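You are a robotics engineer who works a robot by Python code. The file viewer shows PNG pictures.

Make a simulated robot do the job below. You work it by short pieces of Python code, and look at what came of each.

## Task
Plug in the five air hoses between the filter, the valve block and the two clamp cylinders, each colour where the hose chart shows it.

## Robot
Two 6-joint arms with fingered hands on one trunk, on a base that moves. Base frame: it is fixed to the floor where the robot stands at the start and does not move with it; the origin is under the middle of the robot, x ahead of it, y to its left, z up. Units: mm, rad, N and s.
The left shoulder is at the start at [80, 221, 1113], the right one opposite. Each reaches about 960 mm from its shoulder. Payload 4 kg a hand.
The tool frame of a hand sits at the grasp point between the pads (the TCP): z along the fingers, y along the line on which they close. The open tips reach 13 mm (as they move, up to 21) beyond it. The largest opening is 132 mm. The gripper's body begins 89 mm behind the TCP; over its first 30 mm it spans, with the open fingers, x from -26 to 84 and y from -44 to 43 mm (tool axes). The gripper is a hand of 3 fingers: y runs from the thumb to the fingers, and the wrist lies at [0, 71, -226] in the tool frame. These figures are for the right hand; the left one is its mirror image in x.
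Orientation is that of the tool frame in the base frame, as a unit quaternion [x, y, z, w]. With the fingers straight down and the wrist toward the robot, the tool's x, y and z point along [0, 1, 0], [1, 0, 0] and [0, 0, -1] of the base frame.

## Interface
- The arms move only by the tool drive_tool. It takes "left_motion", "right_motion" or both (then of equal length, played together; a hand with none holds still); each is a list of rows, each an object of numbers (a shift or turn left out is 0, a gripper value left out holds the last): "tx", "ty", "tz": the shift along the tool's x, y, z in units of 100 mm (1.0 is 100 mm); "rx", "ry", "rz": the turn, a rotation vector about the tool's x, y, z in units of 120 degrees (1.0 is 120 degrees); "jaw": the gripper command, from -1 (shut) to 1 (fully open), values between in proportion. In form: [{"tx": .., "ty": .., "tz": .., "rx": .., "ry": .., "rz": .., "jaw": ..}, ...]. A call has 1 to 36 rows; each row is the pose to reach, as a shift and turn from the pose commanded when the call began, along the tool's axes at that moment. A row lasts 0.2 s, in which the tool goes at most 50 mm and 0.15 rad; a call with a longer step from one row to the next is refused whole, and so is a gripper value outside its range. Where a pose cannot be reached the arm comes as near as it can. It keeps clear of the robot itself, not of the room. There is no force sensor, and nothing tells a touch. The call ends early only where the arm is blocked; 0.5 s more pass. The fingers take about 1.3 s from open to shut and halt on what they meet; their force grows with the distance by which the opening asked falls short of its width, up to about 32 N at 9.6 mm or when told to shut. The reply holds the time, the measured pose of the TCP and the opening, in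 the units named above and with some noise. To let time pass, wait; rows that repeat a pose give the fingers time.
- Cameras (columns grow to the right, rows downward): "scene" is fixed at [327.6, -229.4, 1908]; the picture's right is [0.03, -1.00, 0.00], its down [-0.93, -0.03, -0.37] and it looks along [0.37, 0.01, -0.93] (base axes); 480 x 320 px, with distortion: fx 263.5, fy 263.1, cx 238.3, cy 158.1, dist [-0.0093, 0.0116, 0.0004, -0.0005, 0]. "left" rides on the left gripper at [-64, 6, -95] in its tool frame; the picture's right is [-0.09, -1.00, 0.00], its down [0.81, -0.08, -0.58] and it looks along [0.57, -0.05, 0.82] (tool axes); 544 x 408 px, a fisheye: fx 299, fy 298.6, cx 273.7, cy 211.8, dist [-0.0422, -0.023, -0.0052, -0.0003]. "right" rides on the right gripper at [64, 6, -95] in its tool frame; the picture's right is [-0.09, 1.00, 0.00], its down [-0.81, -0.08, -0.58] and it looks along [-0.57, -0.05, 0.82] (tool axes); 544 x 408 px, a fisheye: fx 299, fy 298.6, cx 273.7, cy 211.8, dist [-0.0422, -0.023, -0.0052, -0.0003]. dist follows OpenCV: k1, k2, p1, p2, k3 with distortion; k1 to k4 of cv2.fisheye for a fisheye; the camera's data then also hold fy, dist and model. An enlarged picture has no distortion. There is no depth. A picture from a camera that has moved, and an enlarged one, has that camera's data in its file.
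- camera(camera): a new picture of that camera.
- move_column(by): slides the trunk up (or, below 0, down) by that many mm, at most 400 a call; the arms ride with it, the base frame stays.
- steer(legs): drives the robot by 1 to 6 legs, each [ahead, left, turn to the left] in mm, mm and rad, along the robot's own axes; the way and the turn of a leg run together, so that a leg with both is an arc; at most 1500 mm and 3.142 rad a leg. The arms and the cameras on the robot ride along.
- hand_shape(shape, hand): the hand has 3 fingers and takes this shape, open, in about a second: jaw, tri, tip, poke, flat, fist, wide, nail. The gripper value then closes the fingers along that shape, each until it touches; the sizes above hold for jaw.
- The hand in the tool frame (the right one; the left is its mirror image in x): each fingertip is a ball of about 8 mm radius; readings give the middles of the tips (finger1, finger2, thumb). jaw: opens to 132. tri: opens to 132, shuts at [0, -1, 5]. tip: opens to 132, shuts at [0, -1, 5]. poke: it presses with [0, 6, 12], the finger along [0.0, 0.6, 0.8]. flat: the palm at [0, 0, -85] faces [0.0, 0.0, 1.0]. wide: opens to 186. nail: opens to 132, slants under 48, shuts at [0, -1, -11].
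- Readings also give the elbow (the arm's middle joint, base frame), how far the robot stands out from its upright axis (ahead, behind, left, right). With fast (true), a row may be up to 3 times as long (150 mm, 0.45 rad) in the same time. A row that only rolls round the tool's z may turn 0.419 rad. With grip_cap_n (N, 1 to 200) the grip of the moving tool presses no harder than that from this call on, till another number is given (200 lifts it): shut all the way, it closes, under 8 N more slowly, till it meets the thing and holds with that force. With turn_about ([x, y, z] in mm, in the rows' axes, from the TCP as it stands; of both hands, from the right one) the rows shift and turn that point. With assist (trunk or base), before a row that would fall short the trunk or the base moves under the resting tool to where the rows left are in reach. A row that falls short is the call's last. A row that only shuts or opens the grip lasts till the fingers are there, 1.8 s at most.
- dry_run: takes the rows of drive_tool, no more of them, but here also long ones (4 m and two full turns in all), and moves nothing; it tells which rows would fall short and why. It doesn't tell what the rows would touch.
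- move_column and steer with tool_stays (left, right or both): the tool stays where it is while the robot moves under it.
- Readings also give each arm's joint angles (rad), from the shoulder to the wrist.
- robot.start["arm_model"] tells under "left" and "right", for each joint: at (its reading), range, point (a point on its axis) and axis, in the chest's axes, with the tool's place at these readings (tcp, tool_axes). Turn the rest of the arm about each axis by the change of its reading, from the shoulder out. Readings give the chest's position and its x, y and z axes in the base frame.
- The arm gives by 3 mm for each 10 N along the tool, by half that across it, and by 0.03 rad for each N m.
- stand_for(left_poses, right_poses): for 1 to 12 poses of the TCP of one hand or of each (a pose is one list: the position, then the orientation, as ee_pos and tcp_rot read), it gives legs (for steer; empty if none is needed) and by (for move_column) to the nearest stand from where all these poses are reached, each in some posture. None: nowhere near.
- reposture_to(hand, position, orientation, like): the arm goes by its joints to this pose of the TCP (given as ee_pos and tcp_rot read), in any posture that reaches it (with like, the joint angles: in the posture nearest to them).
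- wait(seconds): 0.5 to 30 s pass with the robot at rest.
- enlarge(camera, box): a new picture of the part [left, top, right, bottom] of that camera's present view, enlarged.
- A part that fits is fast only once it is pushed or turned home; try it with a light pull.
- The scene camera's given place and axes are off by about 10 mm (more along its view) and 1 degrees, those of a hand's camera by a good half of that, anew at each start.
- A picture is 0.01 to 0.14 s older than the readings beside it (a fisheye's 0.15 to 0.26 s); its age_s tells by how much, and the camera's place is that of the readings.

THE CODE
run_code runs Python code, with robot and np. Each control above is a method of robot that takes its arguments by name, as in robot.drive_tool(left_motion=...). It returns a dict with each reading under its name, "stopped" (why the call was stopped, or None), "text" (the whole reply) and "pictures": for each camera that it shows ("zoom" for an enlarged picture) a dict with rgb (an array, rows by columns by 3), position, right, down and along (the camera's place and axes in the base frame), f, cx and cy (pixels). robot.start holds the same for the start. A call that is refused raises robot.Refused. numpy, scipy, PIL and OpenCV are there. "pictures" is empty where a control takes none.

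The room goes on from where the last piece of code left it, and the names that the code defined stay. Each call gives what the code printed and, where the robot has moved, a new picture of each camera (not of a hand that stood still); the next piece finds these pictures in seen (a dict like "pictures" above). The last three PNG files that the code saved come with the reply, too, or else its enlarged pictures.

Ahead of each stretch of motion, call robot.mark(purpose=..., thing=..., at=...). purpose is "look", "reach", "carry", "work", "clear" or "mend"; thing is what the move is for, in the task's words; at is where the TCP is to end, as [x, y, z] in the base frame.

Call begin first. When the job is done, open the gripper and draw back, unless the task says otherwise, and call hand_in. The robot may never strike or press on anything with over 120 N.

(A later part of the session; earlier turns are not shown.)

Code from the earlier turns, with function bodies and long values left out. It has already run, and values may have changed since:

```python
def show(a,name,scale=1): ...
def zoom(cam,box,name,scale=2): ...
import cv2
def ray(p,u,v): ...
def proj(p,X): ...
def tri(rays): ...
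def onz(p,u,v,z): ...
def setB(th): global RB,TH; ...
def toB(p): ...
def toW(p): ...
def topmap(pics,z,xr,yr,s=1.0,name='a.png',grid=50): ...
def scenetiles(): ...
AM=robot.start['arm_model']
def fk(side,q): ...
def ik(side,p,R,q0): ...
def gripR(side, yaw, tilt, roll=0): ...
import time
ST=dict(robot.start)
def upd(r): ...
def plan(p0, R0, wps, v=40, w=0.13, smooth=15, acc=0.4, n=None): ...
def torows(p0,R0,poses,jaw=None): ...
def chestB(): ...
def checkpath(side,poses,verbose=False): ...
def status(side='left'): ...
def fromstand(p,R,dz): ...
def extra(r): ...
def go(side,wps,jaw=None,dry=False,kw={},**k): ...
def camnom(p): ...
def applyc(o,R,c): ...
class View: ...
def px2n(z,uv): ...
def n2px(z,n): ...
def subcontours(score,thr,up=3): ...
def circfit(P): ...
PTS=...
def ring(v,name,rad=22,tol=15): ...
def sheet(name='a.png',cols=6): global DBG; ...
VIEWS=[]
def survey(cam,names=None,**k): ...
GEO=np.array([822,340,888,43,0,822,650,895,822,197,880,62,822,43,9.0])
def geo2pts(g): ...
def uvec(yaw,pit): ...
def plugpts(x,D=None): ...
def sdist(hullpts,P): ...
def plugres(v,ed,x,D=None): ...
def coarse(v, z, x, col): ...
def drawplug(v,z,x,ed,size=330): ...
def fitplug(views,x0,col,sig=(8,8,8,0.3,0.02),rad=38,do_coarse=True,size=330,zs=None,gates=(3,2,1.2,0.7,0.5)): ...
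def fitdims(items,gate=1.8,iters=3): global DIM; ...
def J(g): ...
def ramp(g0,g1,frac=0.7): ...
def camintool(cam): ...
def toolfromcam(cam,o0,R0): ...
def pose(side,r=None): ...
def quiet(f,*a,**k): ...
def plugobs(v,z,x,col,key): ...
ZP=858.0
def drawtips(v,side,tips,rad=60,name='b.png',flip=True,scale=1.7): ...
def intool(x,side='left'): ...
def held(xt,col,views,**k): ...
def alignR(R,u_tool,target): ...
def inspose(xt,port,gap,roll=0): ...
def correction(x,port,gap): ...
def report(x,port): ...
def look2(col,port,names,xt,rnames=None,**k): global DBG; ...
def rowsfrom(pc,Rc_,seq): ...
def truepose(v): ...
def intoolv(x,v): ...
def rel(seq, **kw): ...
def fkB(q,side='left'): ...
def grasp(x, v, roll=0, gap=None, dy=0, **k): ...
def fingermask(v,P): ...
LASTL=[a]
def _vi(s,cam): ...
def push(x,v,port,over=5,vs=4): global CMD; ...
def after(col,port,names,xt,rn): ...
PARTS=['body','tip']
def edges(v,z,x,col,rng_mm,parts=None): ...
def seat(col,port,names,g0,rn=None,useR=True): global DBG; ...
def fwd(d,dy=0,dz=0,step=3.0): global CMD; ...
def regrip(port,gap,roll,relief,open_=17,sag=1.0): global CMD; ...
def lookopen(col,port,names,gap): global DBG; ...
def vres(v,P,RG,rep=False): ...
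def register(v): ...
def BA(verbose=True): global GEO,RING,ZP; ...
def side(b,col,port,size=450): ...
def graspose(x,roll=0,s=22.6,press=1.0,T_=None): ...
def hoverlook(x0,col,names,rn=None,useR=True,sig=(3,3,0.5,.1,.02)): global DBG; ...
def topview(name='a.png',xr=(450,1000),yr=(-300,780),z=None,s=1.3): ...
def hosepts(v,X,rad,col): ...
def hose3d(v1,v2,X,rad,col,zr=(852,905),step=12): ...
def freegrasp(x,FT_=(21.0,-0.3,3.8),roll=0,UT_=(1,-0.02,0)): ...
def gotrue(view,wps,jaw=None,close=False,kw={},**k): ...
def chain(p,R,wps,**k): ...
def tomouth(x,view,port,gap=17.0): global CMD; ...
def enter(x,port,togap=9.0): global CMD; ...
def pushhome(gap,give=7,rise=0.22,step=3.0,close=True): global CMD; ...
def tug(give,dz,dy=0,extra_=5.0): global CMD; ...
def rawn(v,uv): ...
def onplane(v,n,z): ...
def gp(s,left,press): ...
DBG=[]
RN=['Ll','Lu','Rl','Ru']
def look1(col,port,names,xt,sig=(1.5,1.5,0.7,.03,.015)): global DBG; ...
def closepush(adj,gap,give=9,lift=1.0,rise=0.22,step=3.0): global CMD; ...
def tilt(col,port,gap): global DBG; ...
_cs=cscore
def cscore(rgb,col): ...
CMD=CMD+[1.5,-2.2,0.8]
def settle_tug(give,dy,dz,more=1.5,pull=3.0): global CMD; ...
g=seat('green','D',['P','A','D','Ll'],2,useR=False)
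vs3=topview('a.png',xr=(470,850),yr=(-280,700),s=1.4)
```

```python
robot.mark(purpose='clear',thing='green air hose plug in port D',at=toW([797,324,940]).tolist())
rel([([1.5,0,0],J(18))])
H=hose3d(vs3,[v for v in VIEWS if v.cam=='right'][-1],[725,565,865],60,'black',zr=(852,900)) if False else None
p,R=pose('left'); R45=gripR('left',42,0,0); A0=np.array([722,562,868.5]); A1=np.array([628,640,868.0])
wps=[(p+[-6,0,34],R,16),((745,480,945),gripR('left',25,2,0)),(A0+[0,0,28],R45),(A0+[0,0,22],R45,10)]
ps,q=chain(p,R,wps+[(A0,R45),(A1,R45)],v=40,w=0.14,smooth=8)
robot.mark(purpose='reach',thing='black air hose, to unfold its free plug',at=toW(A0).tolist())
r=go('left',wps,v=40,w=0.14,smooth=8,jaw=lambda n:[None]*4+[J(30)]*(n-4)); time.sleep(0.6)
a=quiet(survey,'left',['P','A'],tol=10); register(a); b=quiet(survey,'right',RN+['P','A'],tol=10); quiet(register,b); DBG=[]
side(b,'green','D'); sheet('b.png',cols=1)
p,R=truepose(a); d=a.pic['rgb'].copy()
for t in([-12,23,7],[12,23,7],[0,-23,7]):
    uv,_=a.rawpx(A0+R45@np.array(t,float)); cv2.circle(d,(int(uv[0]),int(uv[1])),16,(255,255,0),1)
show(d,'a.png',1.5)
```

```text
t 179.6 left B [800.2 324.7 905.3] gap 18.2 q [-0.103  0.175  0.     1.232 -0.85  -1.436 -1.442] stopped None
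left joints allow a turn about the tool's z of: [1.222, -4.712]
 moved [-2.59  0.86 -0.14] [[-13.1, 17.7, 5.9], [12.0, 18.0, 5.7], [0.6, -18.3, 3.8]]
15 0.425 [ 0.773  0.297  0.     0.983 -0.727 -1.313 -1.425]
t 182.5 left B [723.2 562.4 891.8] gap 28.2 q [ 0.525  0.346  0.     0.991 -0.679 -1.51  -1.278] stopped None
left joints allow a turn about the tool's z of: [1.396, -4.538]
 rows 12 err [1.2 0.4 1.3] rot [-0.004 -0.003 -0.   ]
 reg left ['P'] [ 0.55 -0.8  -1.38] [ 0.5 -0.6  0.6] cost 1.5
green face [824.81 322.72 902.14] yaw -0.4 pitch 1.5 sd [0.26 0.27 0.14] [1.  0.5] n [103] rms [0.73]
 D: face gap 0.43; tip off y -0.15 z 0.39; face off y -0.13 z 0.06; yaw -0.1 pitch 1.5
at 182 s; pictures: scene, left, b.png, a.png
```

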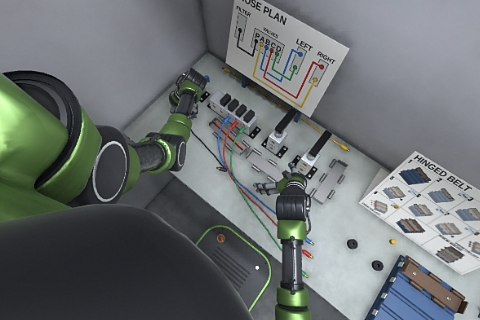

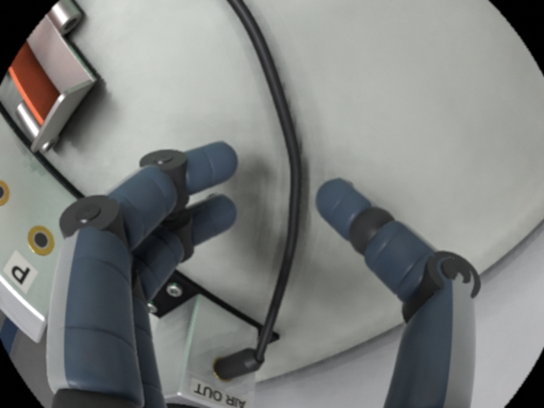

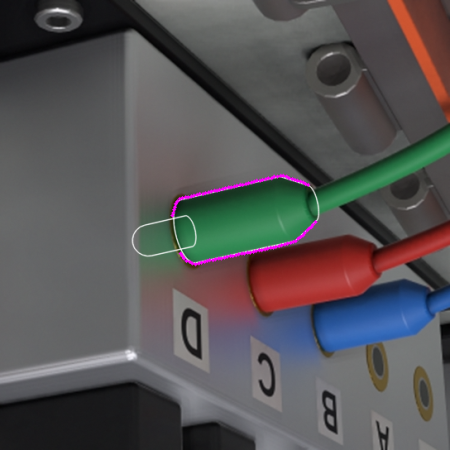

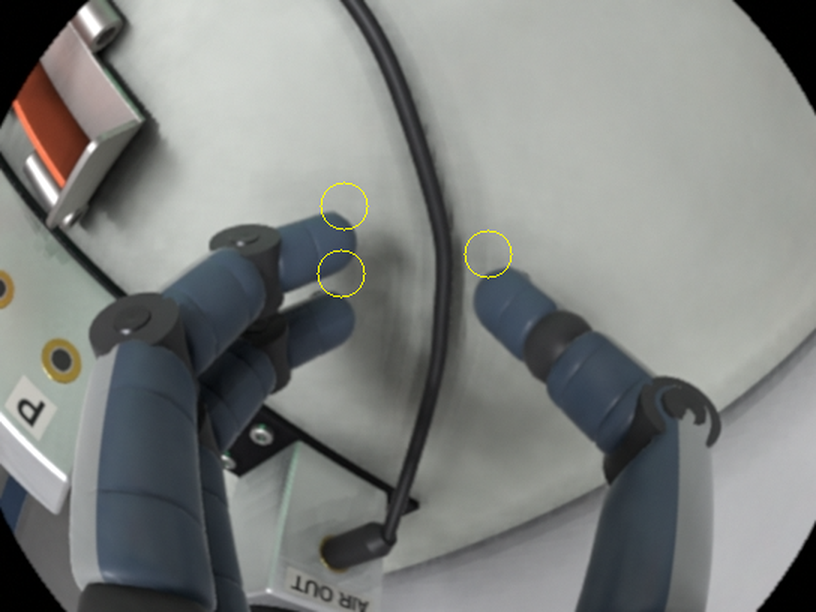

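```python
A0=np.array([719,565,867.3]); A1=np.array([630,638,867.0])
robot.mark(purpose='work',thing='black air hose, draw it so that its free plug unfolds',at=toW(A1).tolist())
gotrue(a,[(A0,R45,10),(A1,R45,14)],v=12,w=0.05,smooth=2); time.sleep(1.0)
vs3=topview('a.png',xr=(470,850),yr=(100,760),s=2)
b=View('right'); z=b.zoom([640,380,860],130); show(z['rgb'][::-1,::-1],'b.png',1.3)
```

```text
t 185.4 left B [631.5 638.4 866. ] gap 29.3 q [ 0.766  0.295  0.     0.984 -0.73  -1.318 -1.421] stopped None
left joints allow a turn about the tool's z of: [1.222, -1.396]
[[-11.9, 23.4, 4.8], [12.2, 22.6, 5.9], [-0.6, -24.0, 3.9]] 13
at 186 s; pictures: scene, left, a.png, b.png
```

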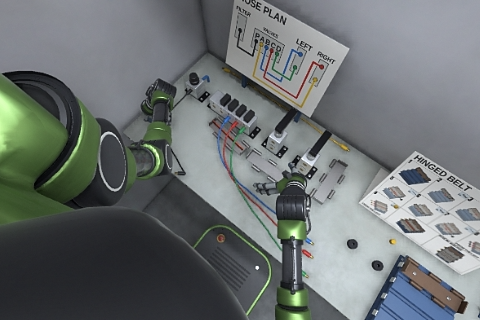

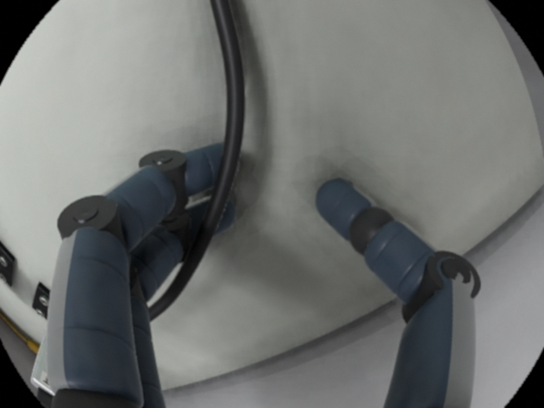

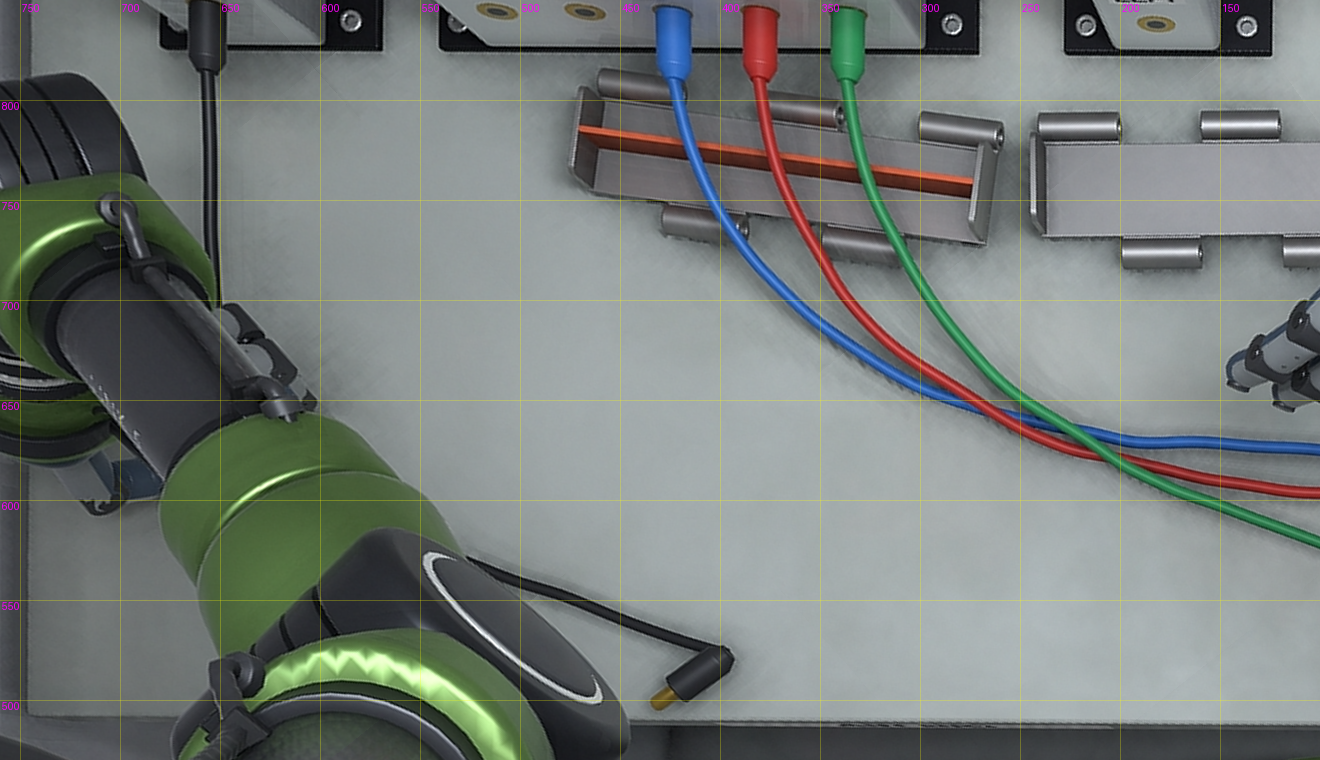

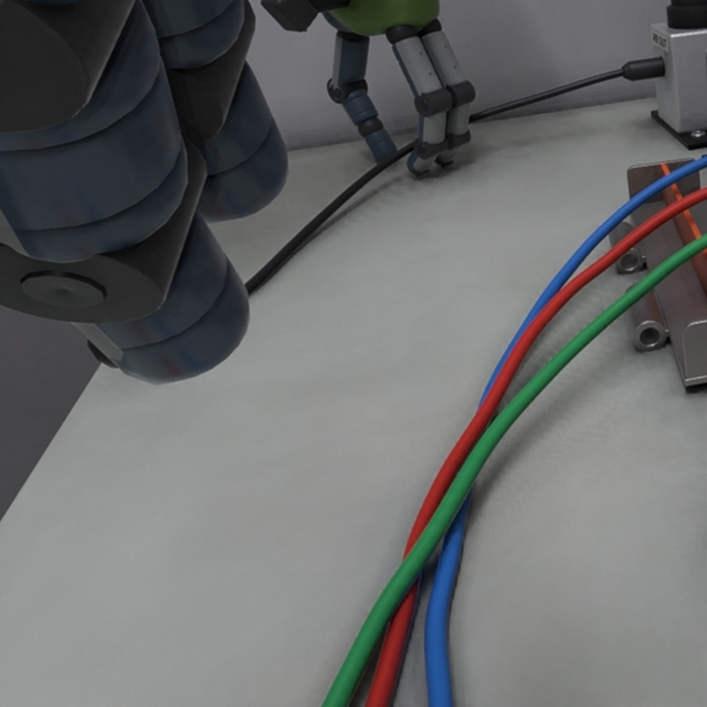

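```python
import inspect, time
topview('a.png')
```

```text
at 186 s; pictures: a.png
```

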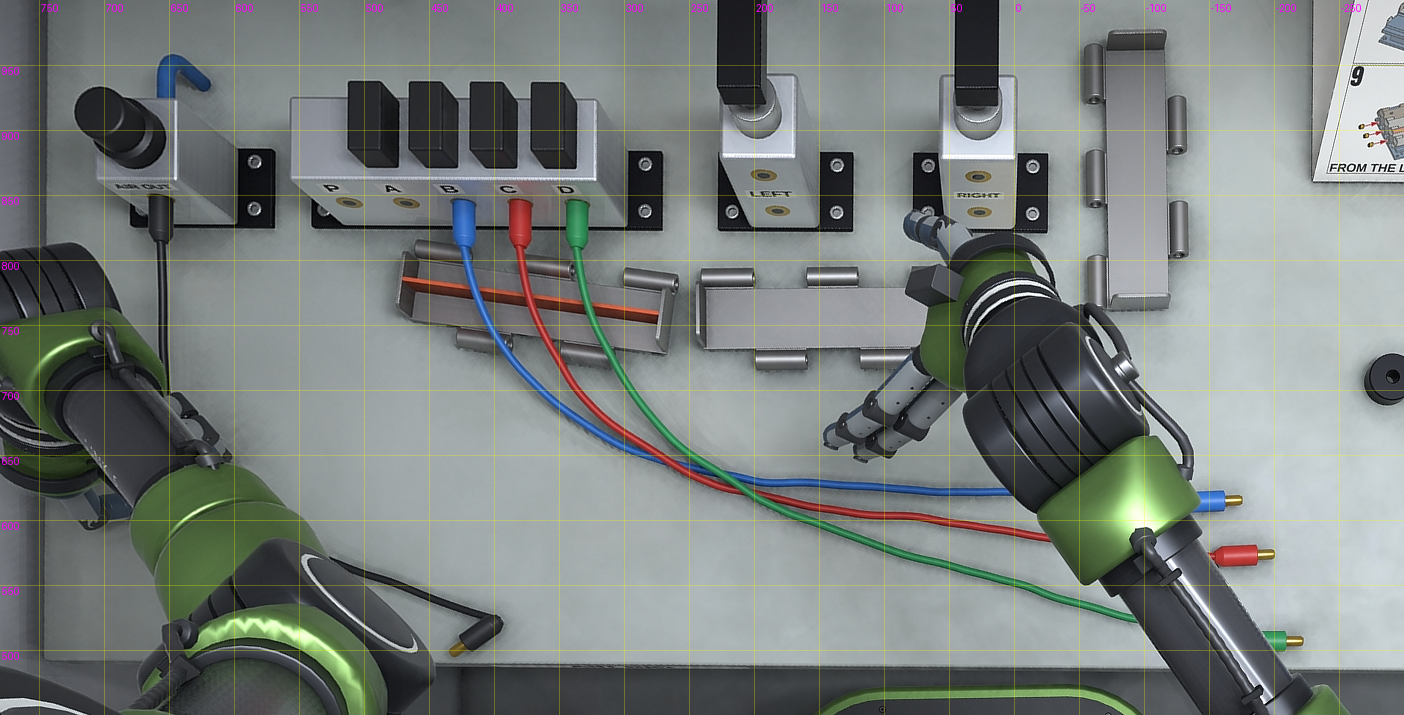

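```python
a=robot.camera(camera='left'); b=robot.camera(camera='right')
A=a['pictures']['left']['rgb']; B=b['pictures']['right']['rgb']
show(np.hstack([A[::-1,::-1],B[::-1,::-1]]),'a.png',1.6)
status('left'); status('right'); print(ST['left_fingertips'])
```

```text
t 185.4 left B [631.5 638.5 865.9] gap 29.3 q [ 0.766  0.295  0.     0.984 -0.73  -1.318 -1.421] stopped None
t 185.4 right B [ 694.    85.1 1009.4] gap 132.0 q [-0.604 -0.269  0.     1.923 -0.337 -0.819 -1.876] stopped None
[[-11.9, 23.4, 4.8], [12.2, 22.6, 5.9], [-0.6, -24.0, 3.9]]
at 186 s; pictures: a.png
```

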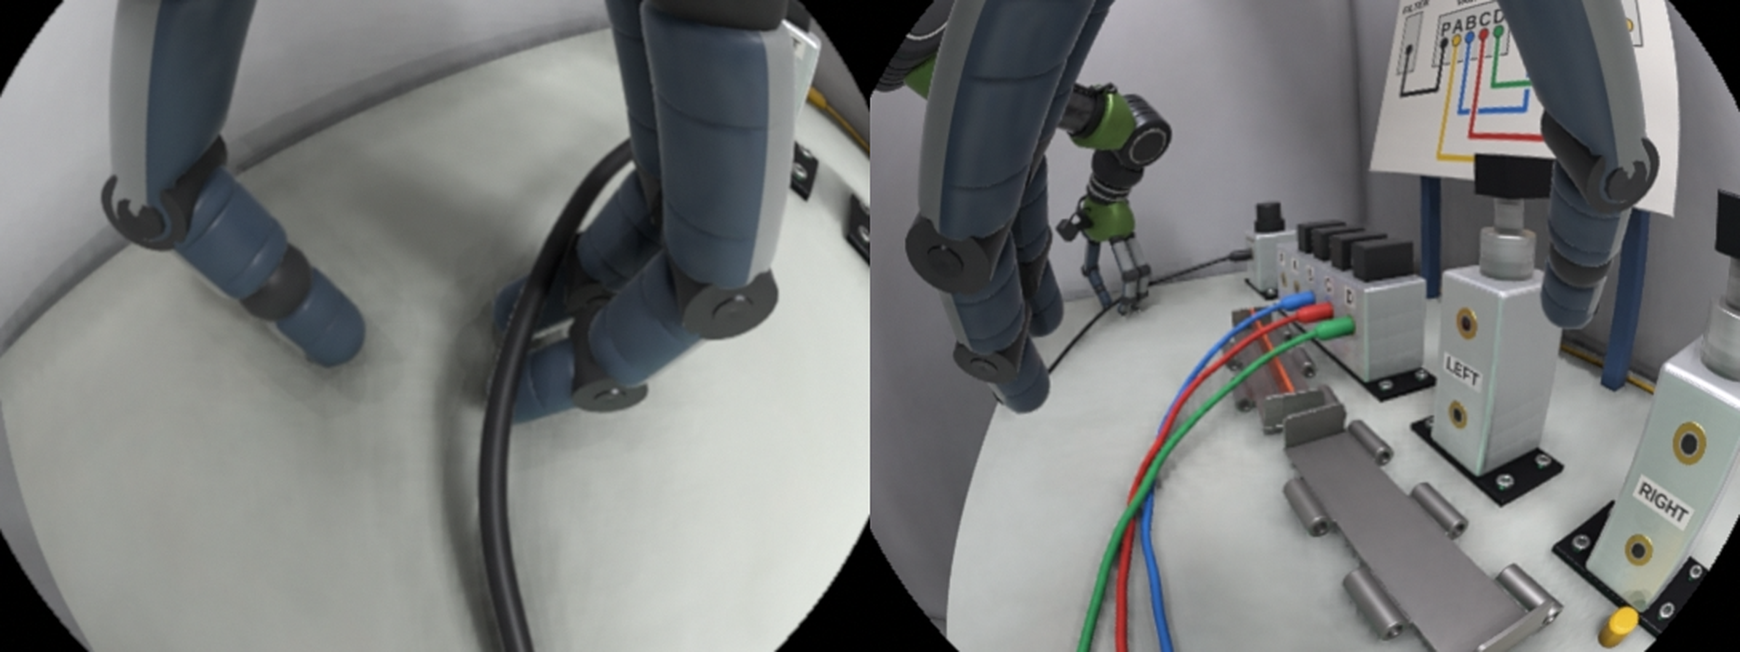

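```python
p,R=pose('left'); print(R.round(3))
yt=R[:,1]
R1=gripR('left',45,0,-3)
wps=[(p+yt*12+[0,0,4],R,10),(np.array([645,590,960.]),R1,25),(np.array([635,470,1010.]),R1,30)]
ps,q=chain(p,R,wps,v=30,smooth=15)
for P_ in [(600,330,965),(590,300,935),(570,335,867)]:
    for yw,rl in((45,0),(45,-3),(50,0),(40,0)):
        c,Rc=chestB(); qq,e,mg=ik('left',Rc.T@(np.array(P_)-c),Rc.T@gripR('left',yw,0,rl),q); print(P_,yw,rl,qq.round(2),round(e,4),round(mg,3))
print(np.array(AM['left']['range']))
```

```text
[[ 0.744  0.668 -0.008]
 [ 0.668 -0.744  0.001]
 [-0.005 -0.006 -1.   ]]
12 0.07 [ 0.461 -0.034  0.     1.833 -0.664 -1.937 -1.466]
(600, 330, 965) 45 0 [ 0.07 -0.25  0.    1.89 -0.58 -2.01 -1.04] 0.0602 0.0
(600, 330, 965) 45 -3 [ 0.09 -0.25  0.    1.91 -0.54 -2.01 -1.05] 0.0276 0.0
(600, 330, 965) 50 0 [ 0.09 -0.26  0.    1.89 -0.54 -2.01 -0.97] 0.0959 0.0
(600, 330, 965) 40 0 [ 0.05 -0.24  0.    1.89 -0.61 -2.01 -1.1 ] 0.0228 0.0
(590, 300, 935) 45 0 [-0.04 -0.26  0.    1.81 -0.51 -2.01 -0.89] 0.0397 0.0
(590, 300, 935) 45 -3 [-0.02 -0.27  0.    1.83 -0.49 -2.01 -0.89] 0.0034 0.0
(590, 300, 935) 50 0 [-0.01 -0.27  0.    1.82 -0.48 -2.01 -0.82] 0.0709 0.0
(590, 300, 935) 40 0 [-0.06 -0.26  0.    1.81 -0.55 -2.01 -0.95] 0.0065 0.0
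(570, 335, 867) 45 0 [ 0.08 -0.25  0.    1.61 -0.54 -1.81 -0.89] 0.0 0.194
(570, 335, 867) 45 -3 [ 0.11 -0.27  0.    1.64 -0.51 -1.77 -0.91] 0.0 0.238
(570, 335, 867) 50 0 [ 0.09 -0.24  0.    1.6  -0.51 -1.85 -0.83] 0.0 0.158
(570, 335, 867) 40 0 [ 0.06 -0.26  0.    1.62 -0.57 -1.77 -0.95] 0.0 0.234
[[-1.867  1.867]
 [-1.152  2.164]
 [ 0.     0.   ]
 [ 0.035  2.566]
 [-2.862  2.862]
 [-2.007  2.007]
 [-3.002  3.002]]
at 186 s; pictures: none, as the robot has not moved
```

```python
robot.mark(purpose='mend',thing='black hose: lift its free end away from the bench edge',at=list(map(float,toW([635,470,1010]))))
p,R=pose('left'); yt=R[:,1]
# fingers stay under the hose while the thumb comes to them
R1=gripR('left',45,0,-7)
p1=p+yt*13+[0,0,2]
first=[(p+yt*4.5+[0,0,1],R),(p+yt*9+[0,0,2],R),(p1,R),(p1,R)]
ps=plan(p1,R,[(np.array([648,590,955.]),gripR('left',44,0,-3),22),(np.array([635,470,1005.]),R1,28)],v=28,smooth=15)
print(checkpath('left',first+ps))
rows=torows(p,R,first+ps,[J(20),J(10),J(1),J(1)]+[None]*len(ps))
r=upd(robot.drive_tool(left_motion=rows,grip_cap_n=8)); status(); extra(r); print(r['left_fingertips'],len(rows))
time.sleep(1.0)
a=robot.camera(camera='left'); b=robot.camera(camera='right')
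A=a['pictures']['left']['rgb']; B=b['pictures']['right']['rgb']
show(np.hstack([A[::-1,::-1],B[::-1,::-1]]),'a.png',1.6)
topview('b.png',xr=(440,900),yr=(100,780))
```

```text
(np.float64(0.10377491604440126), array([ 0.503, -0.046,  0.   ,  1.842, -0.592, -1.903, -1.474]))
t 189.7 left B [ 634.2  468.9 1002.4] gap 0.0 q [ 0.506 -0.058  0.     1.854 -0.586 -1.899 -1.47 ] stopped None
left joints allow a turn about the tool's z of: [1.571, -0.175]
[[-12.9, 2.8, 6.4], [11.7, 3.2, 6.1], [-0.4, -3.3, 4.2]] 16
at 190 s; pictures: scene, left, a.png, b.png
```

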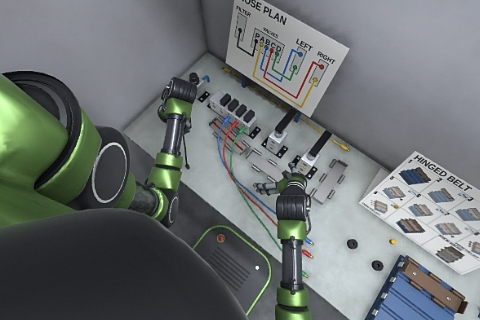

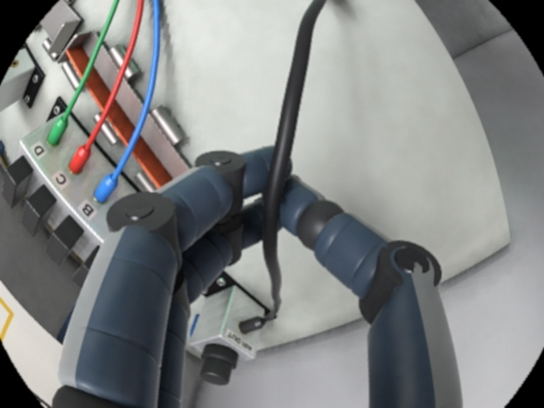

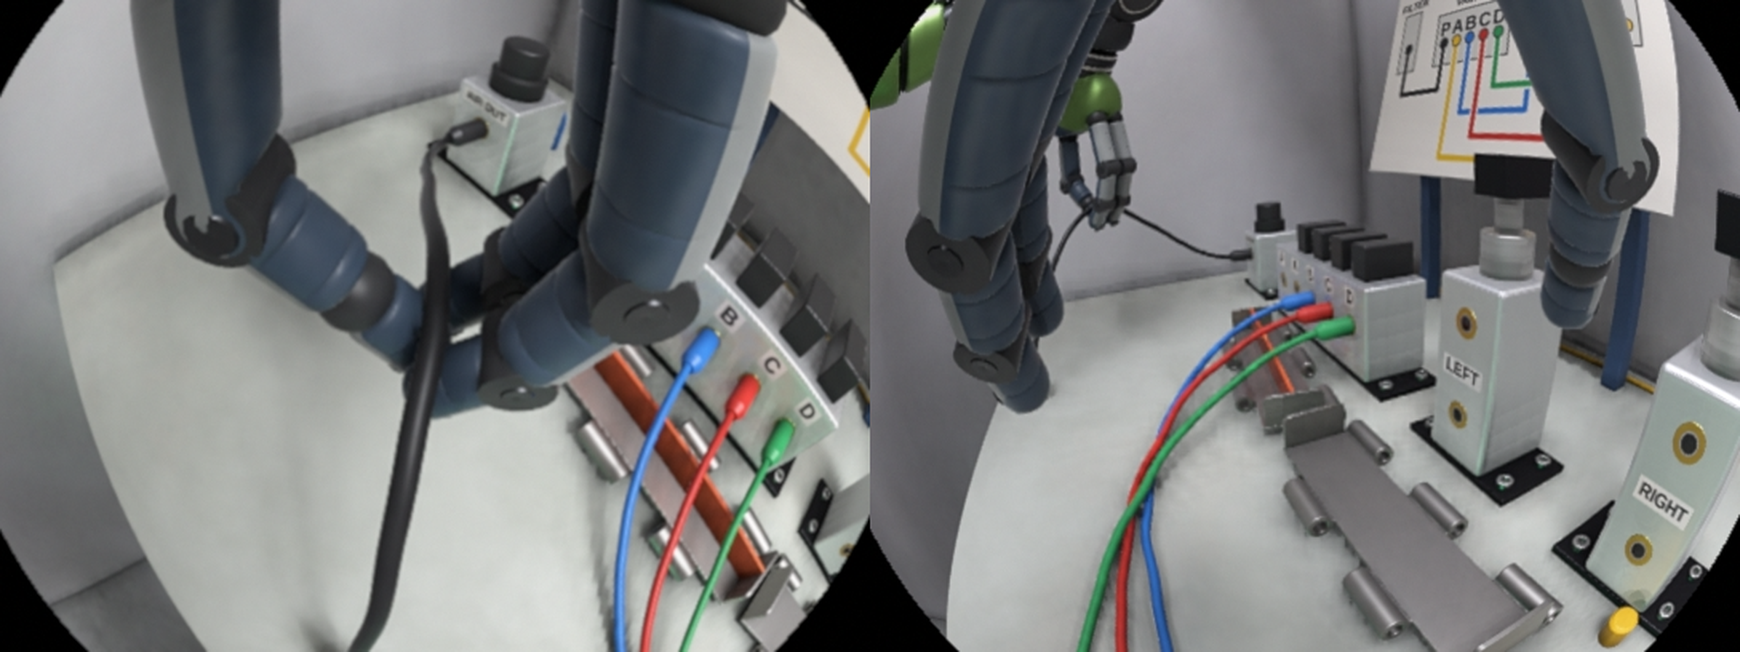

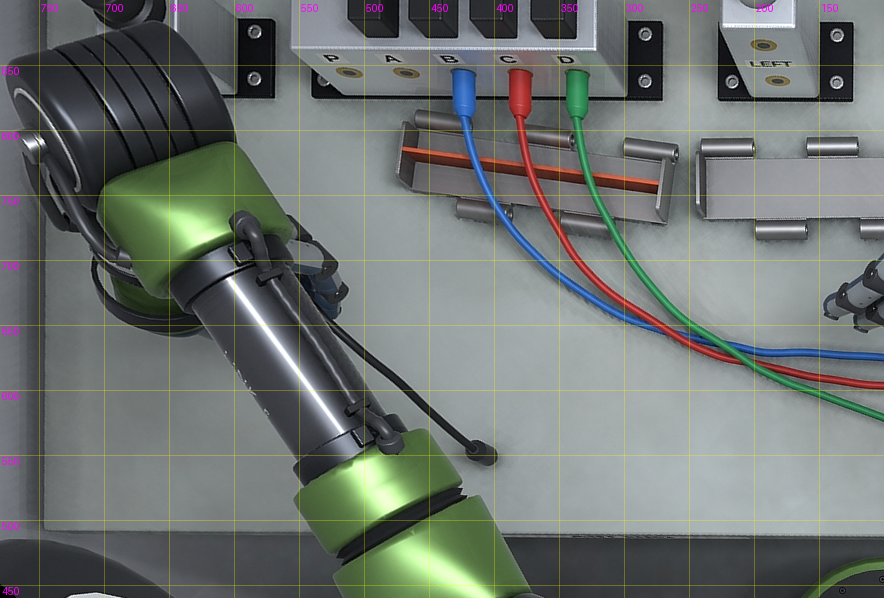

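```python
vs=View('scene'); z=vs.zoom(np.array([555,400,880.]),70); vl=View('left'); vr=View('right')
print(z['rgb'].shape)
show(z['rgb'],'a.png',1.5)
print(vl.rawpx(np.array([550,390,880.])), vr.rawpx(np.array([550,390,880.])))
```

```text
(320, 480, 3)
(array([319.971, -27.964]), array([  32.068, -166.394,  146.856])) (array([439.451, 172.288]), array([239.017, -57.054, 375.254]))
at 190 s; pictures: a.png
```

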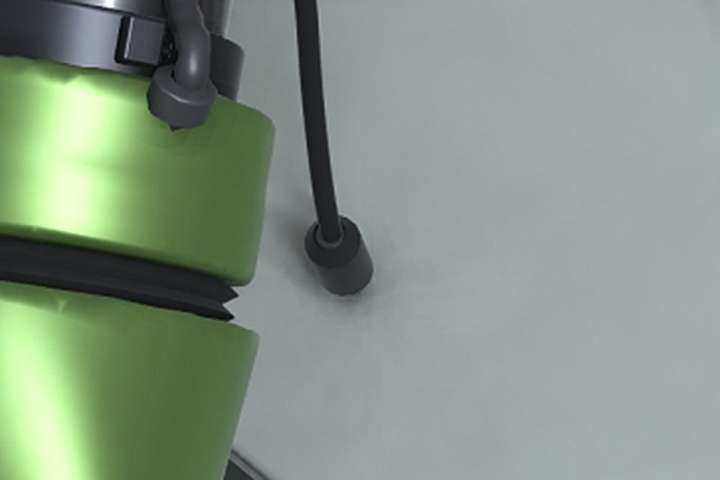

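```python
robot.mark(purpose='mend',thing='black hose: bring its free plug over free bench',at=list(map(float,toW([608,325,950]))))
p,R=pose('left')
wps=[(np.array([622,390,985.]),gripR('left',46,0,-10)),(np.array([608,325,948.]),gripR('left',47,0,-10))]
ps,q=chain(p,R,wps,v=22,smooth=15)
r=go('left',wps,v=22,smooth=15)
time.sleep(1.5)
a=robot.camera(camera='left'); b=robot.camera(camera='right')
A=a['pictures']['left']['rgb']; B=b['pictures']['right']['rgb']
show(np.hstack([A[::-1,::-1],B[::-1,::-1]]),'a.png',1.6)
topview('b.png',xr=(440,900),yr=(100,780))
```

```text
10 0.071 [ 0.142 -0.262  0.     1.885 -0.437 -1.931 -1.003]
t 192.8 left B [606.6 325.9 951.1] gap 0.0 q [ 0.145 -0.267  0.     1.895 -0.438 -1.934 -1.011] stopped None
left joints allow a turn about the tool's z of: [1.745, -0.175]
 rows 10 err [-1.3  0.8  3.1] rot [ 0.     0.002 -0.005]
at 196 s; pictures: scene, left, a.png, b.png
```

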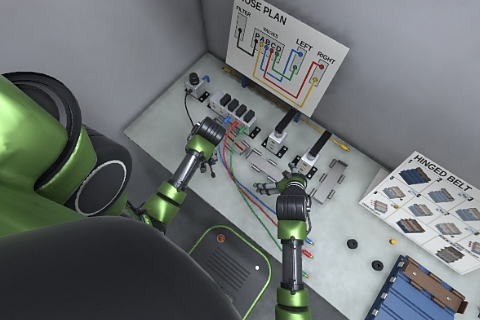

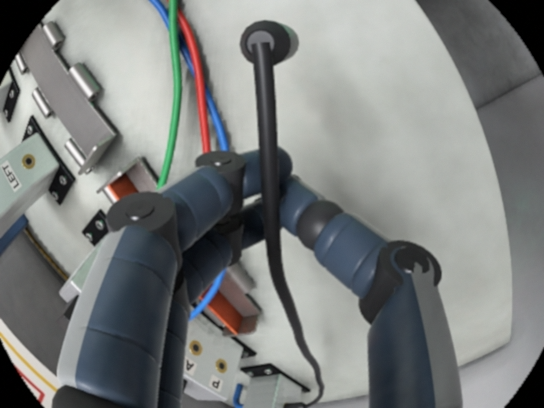

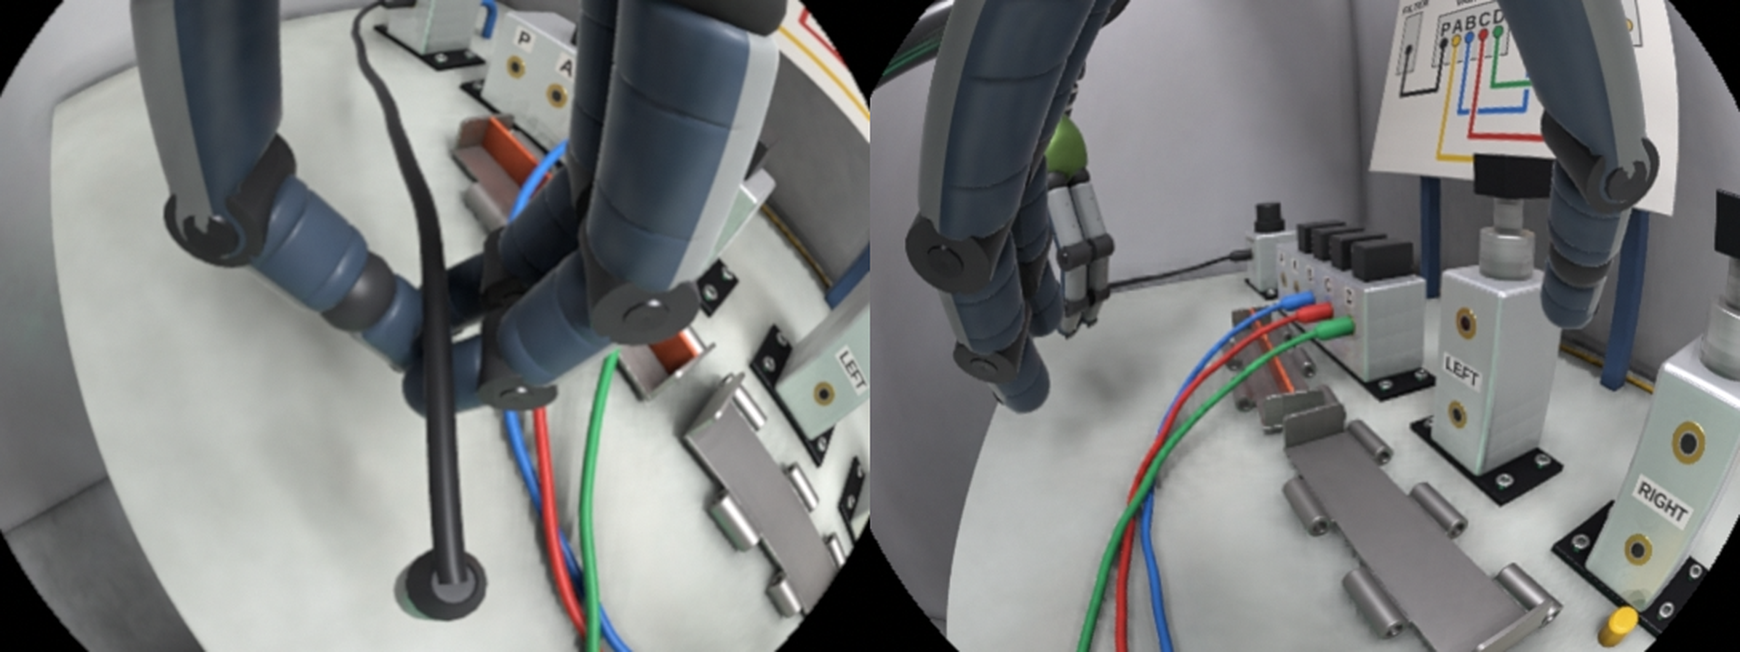

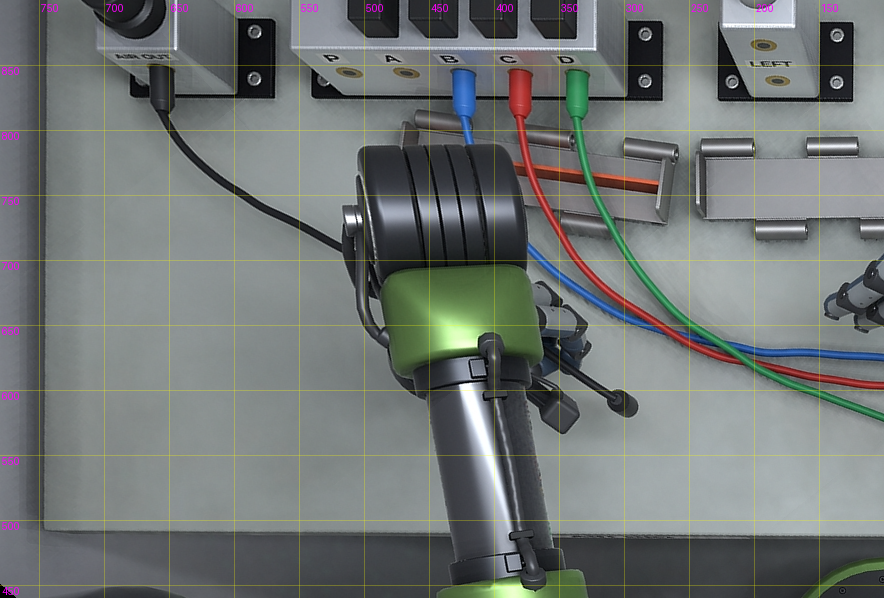

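```python
vl=View('left'); vs=View('scene')
o1,d1=vl.ray(rawn(vl,(261.5,41))); o2,_=vs.pose(); d2=np.array([592,306,ZP])-o2; d2/=np.linalg.norm(d2); d1=np.ravel(d1)
t=np.linalg.lstsq(np.c_[d1,-d2],o2-o1,rcond=None)[0]; print(o1+d1*t[0],o2+d2*t[1])
Jt=o1+d1*t[0]
DBG=[]
z1=vs.zoom(Jt-[0,0,15],50); z2=vl.zoom(Jt-[0,0,15],30)
show(np.hstack([cv2.resize(z1['rgb'],(720,480)),cv2.resize(z2['rgb'],(int(480*z2['rgb'].shape[1]/z2['rgb'].shape[0]),480))]),'a.png')
```

```text
[573.483 277.955 960.203] [573.619 277.954 960.228]
at 196 s; pictures: a.png
```

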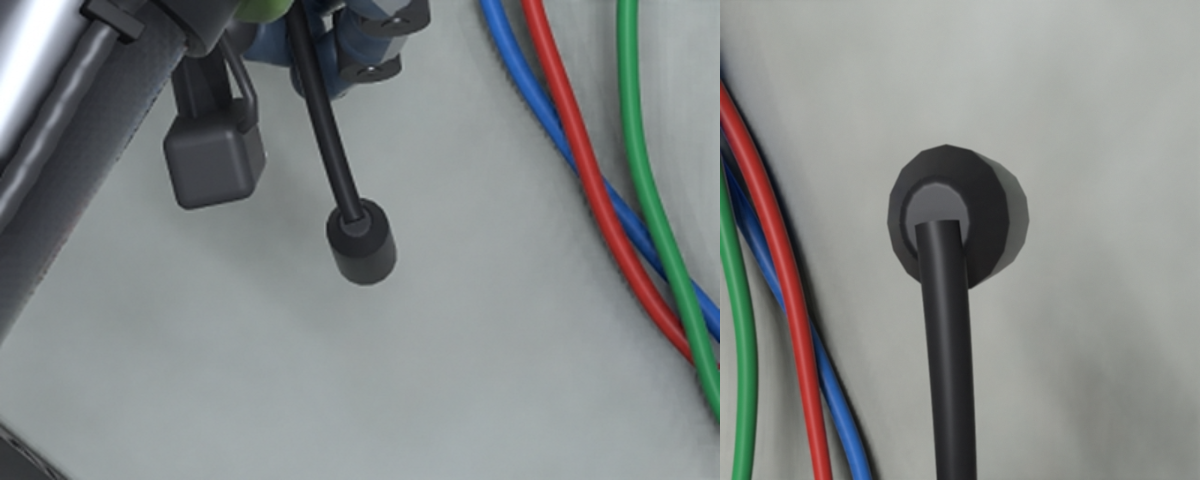

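```python
robot.mark(purpose='mend',thing='black hose: lay its free plug down, unfolded',at=list(map(float,toW([592,351,867]))))
p,R=pose('left')
P0=np.array([620,318,890.]); d=np.array([np.cos(np.radians(130)),np.sin(np.radians(130)),0])
wps=[(np.array([620,318,912.]),gripR('left',50,0,-7),22),(P0+[0,0,1],gripR('left',50,0,-5),9)]
for th,rl in((20,-4),(40,-2),(60,0)):
    t=np.radians(th); wps.append((P0+d*47.5*np.sin(t)+[0,0,47.5*(np.cos(t)-1)+0.3],gripR('left',50,0,rl),9))
print(wps[-1][0])
ps=plan(p,R,wps,v=20,smooth=3); print(checkpath('left',ps),len(ps))
rows=torows(p,R,ps)
r=upd(robot.drive_tool(left_motion=rows)); status(); extra(r)
time.sleep(1.0)
a=robot.camera(camera='left'); b=robot.camera(camera='right')
A=a['pictures']['left']['rgb']; B=b['pictures']['right']['rgb']
show(np.hstack([A[::-1,::-1],B[::-1,::-1]]),'a.png',1.6)
topview('b.png',xr=(440,900),yr=(100,780))
```

```text
[593.558 349.512 866.55 ]
(np.float64(0.07720441950006585), array([ 0.136, -0.17 ,  0.   ,  1.533, -0.525, -1.831, -0.868])) 12
t 198.7 left B [595.  350.4 866.4] gap 0.0 q [ 0.134 -0.175  0.     1.541 -0.52  -1.831 -0.862] stopped None
left joints allow a turn about the tool's z of: [1.92, -0.524]
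at 204 s; pictures: scene, left, a.png, b.png
```

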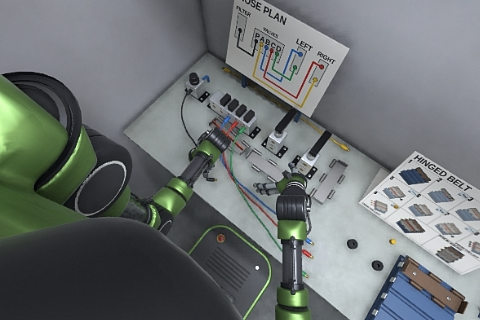

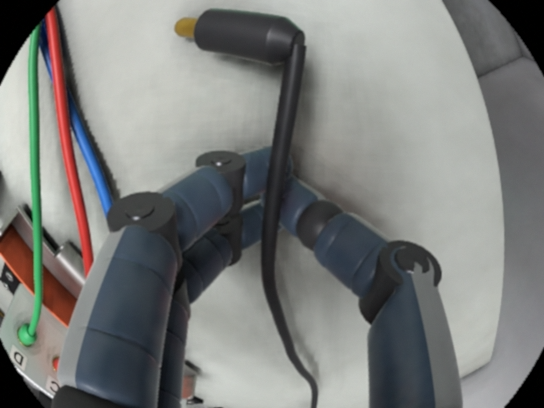

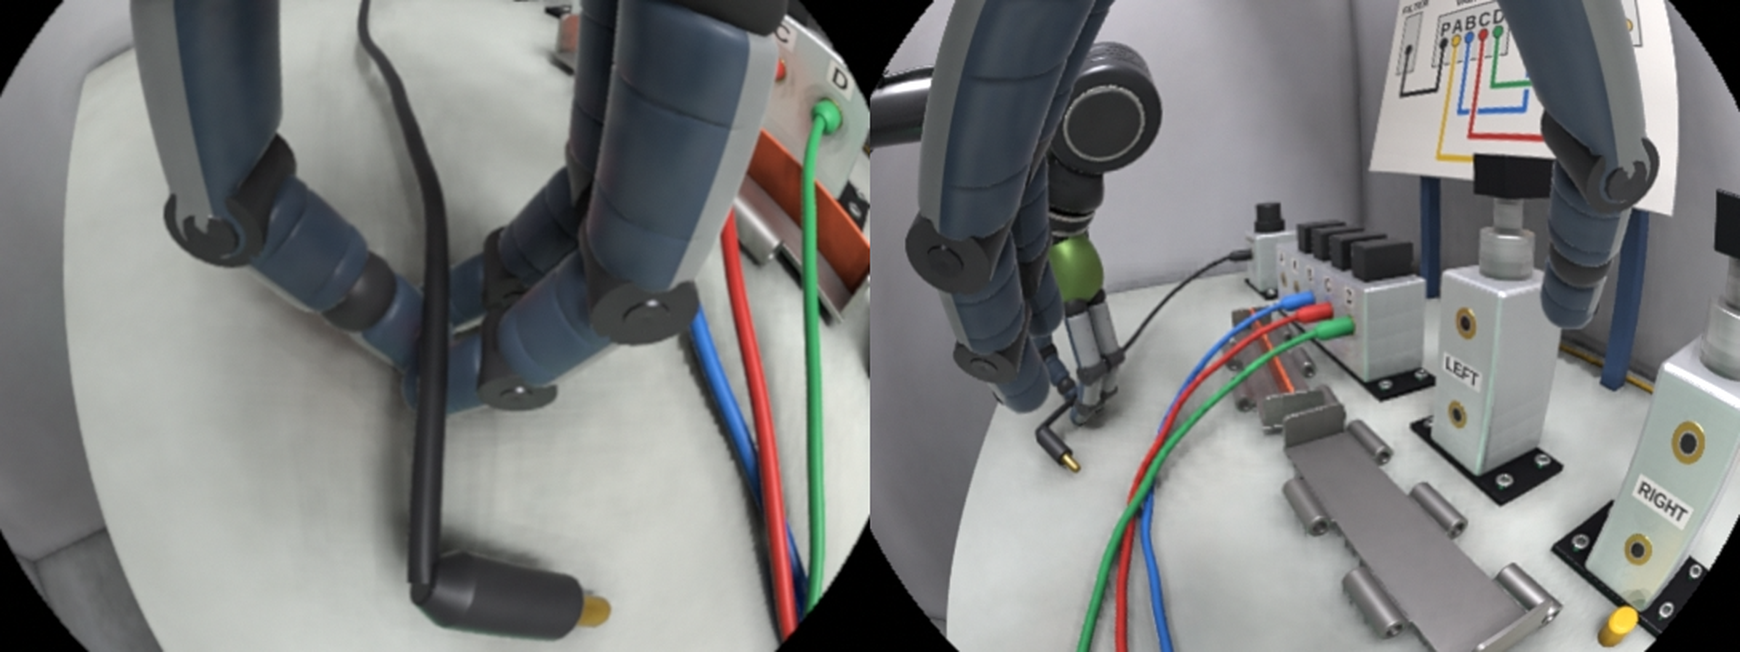

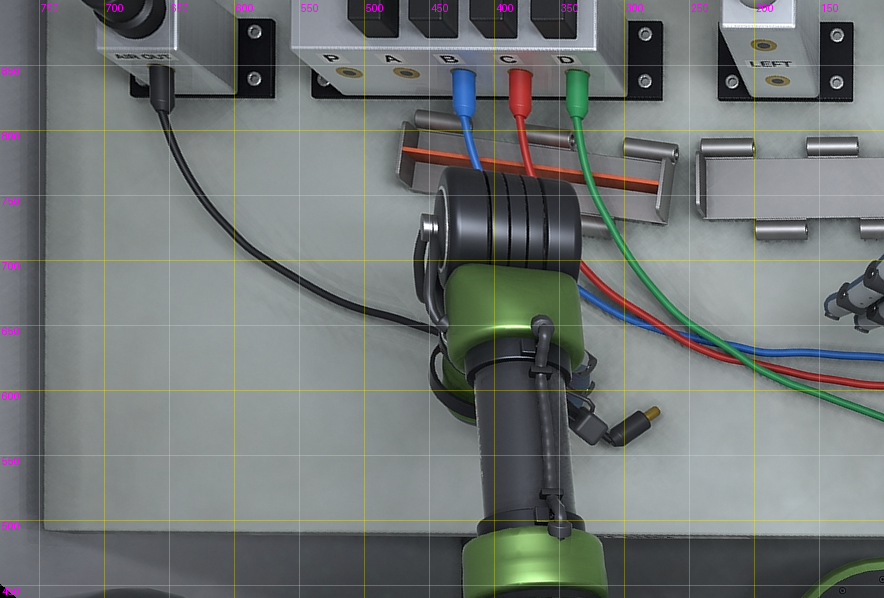

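```python
robot.mark(purpose='clear',thing='black hose',at=list(map(float,toW([595,350,867]))))
r=rel([([0,0,0],J(44))])
time.sleep(1.2)
a=robot.camera(camera='left'); b=robot.camera(camera='right')
A=a['pictures']['left']['rgb']; B=b['pictures']['right']['rgb']
show(np.hstack([A[::-1,::-1],B[::-1,::-1]]),'a.png',1.6)
topview('b.png',xr=(440,900),yr=(100,780))
```

```text
t 205.0 left B [594.9 350.4 866.4] gap 43.8 q [ 0.134 -0.175  0.     1.541 -0.52  -1.831 -0.86 ] stopped None
left joints allow a turn about the tool's z of: [1.92, -0.524]
 moved [ 0.01 -0.    0.1 ] [[-12.1, 29.7, 4.7], [12.0, 28.5, 4.9], [0.2, -31.9, 4.3]]
at 205 s; pictures: scene, left, a.png, b.png
```

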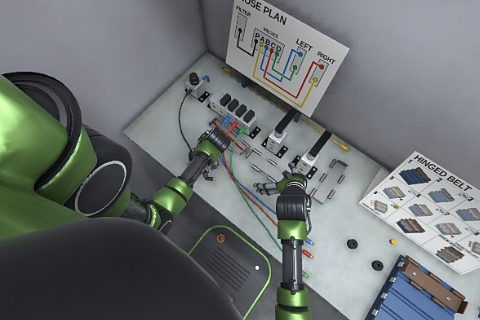

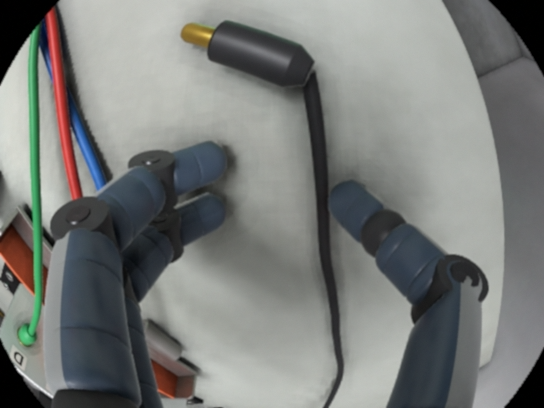

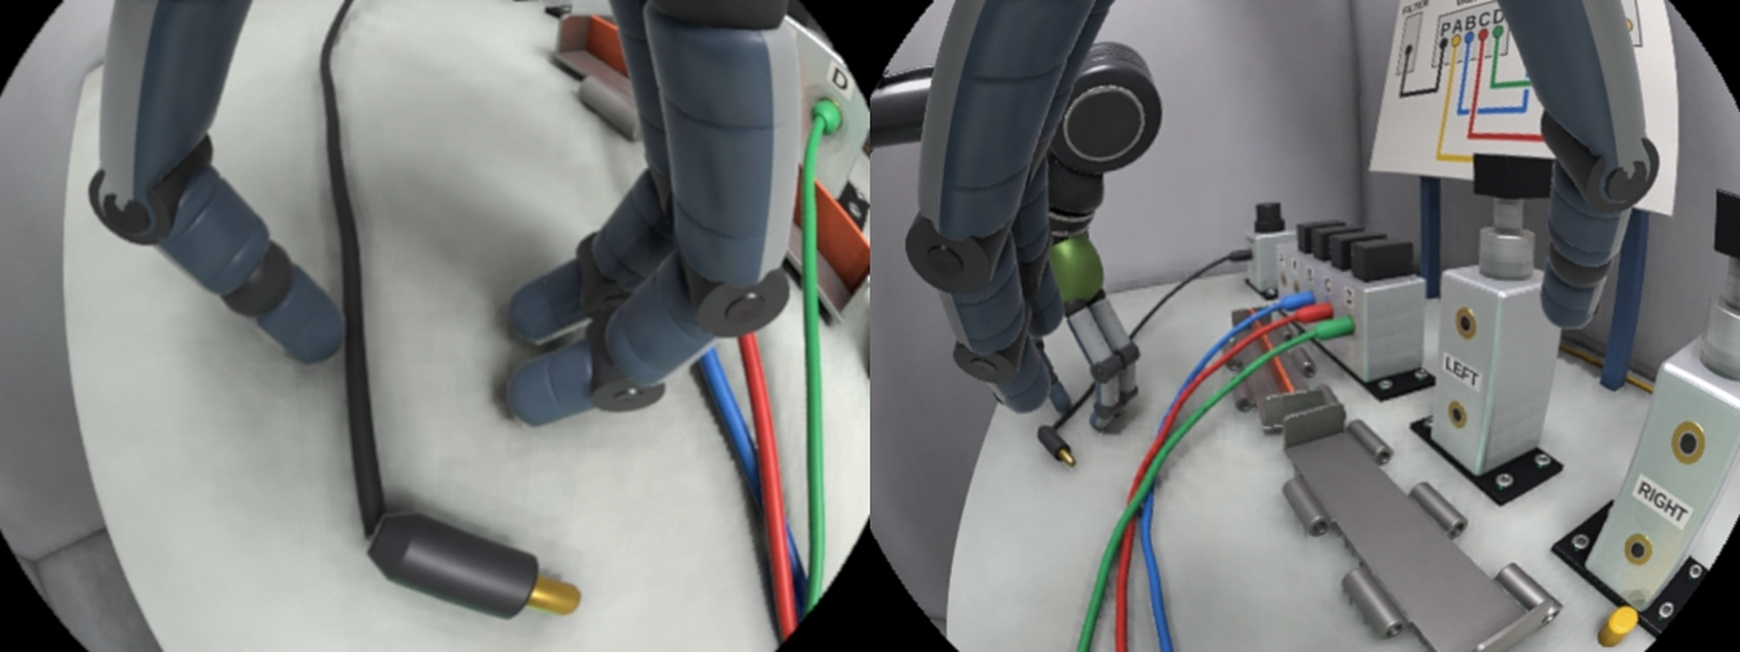

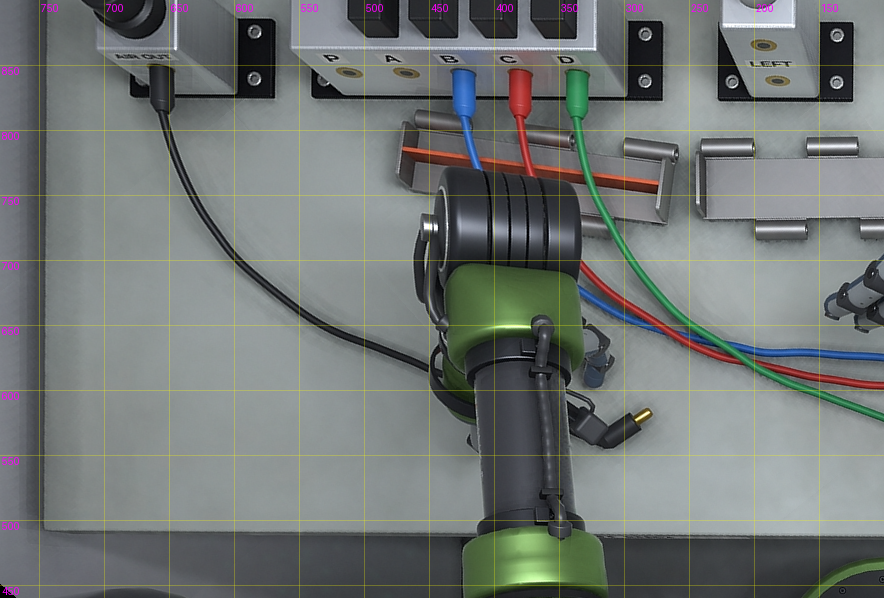

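```python
a=quiet(survey,'left',['P','A','F'],tol=10); b=quiet(survey,'right',['Ll','Lu','Rl','Ru','P','A'],tol=10); quiet(register,b)
DBG=[]
x,e=fitplug([a,b],[573,290,ZP,np.radians(-58),0],'black',size=400,sig=(5,5,0.5,.15,.02)); sheet('b.png',cols=2)
pg,Rg=graspose(x,0,s=18,press=1.3); print(pg)
p,R=pose('left')
wps=[(p+[0,0,34],gripR('left',44,0,0),14),(pg+[0,0,36],Rg,30)]
ps,q=chain(p,R,wps,w=0.15,smooth=8)
xE=x.copy()
```

```text
black face [577.14 291.22 860.14] yaw -56.2 pitch -3.3 sd [0.06 0.08 0.18] [0.1 0.7] n [109, 37] rms [0.5, 1.26]
[566.662 306.17  866.257]
16 0.149 [ 0.084 -0.574  0.     1.922 -0.42  -0.747 -2.421]
at 205 s; pictures: b.png
```

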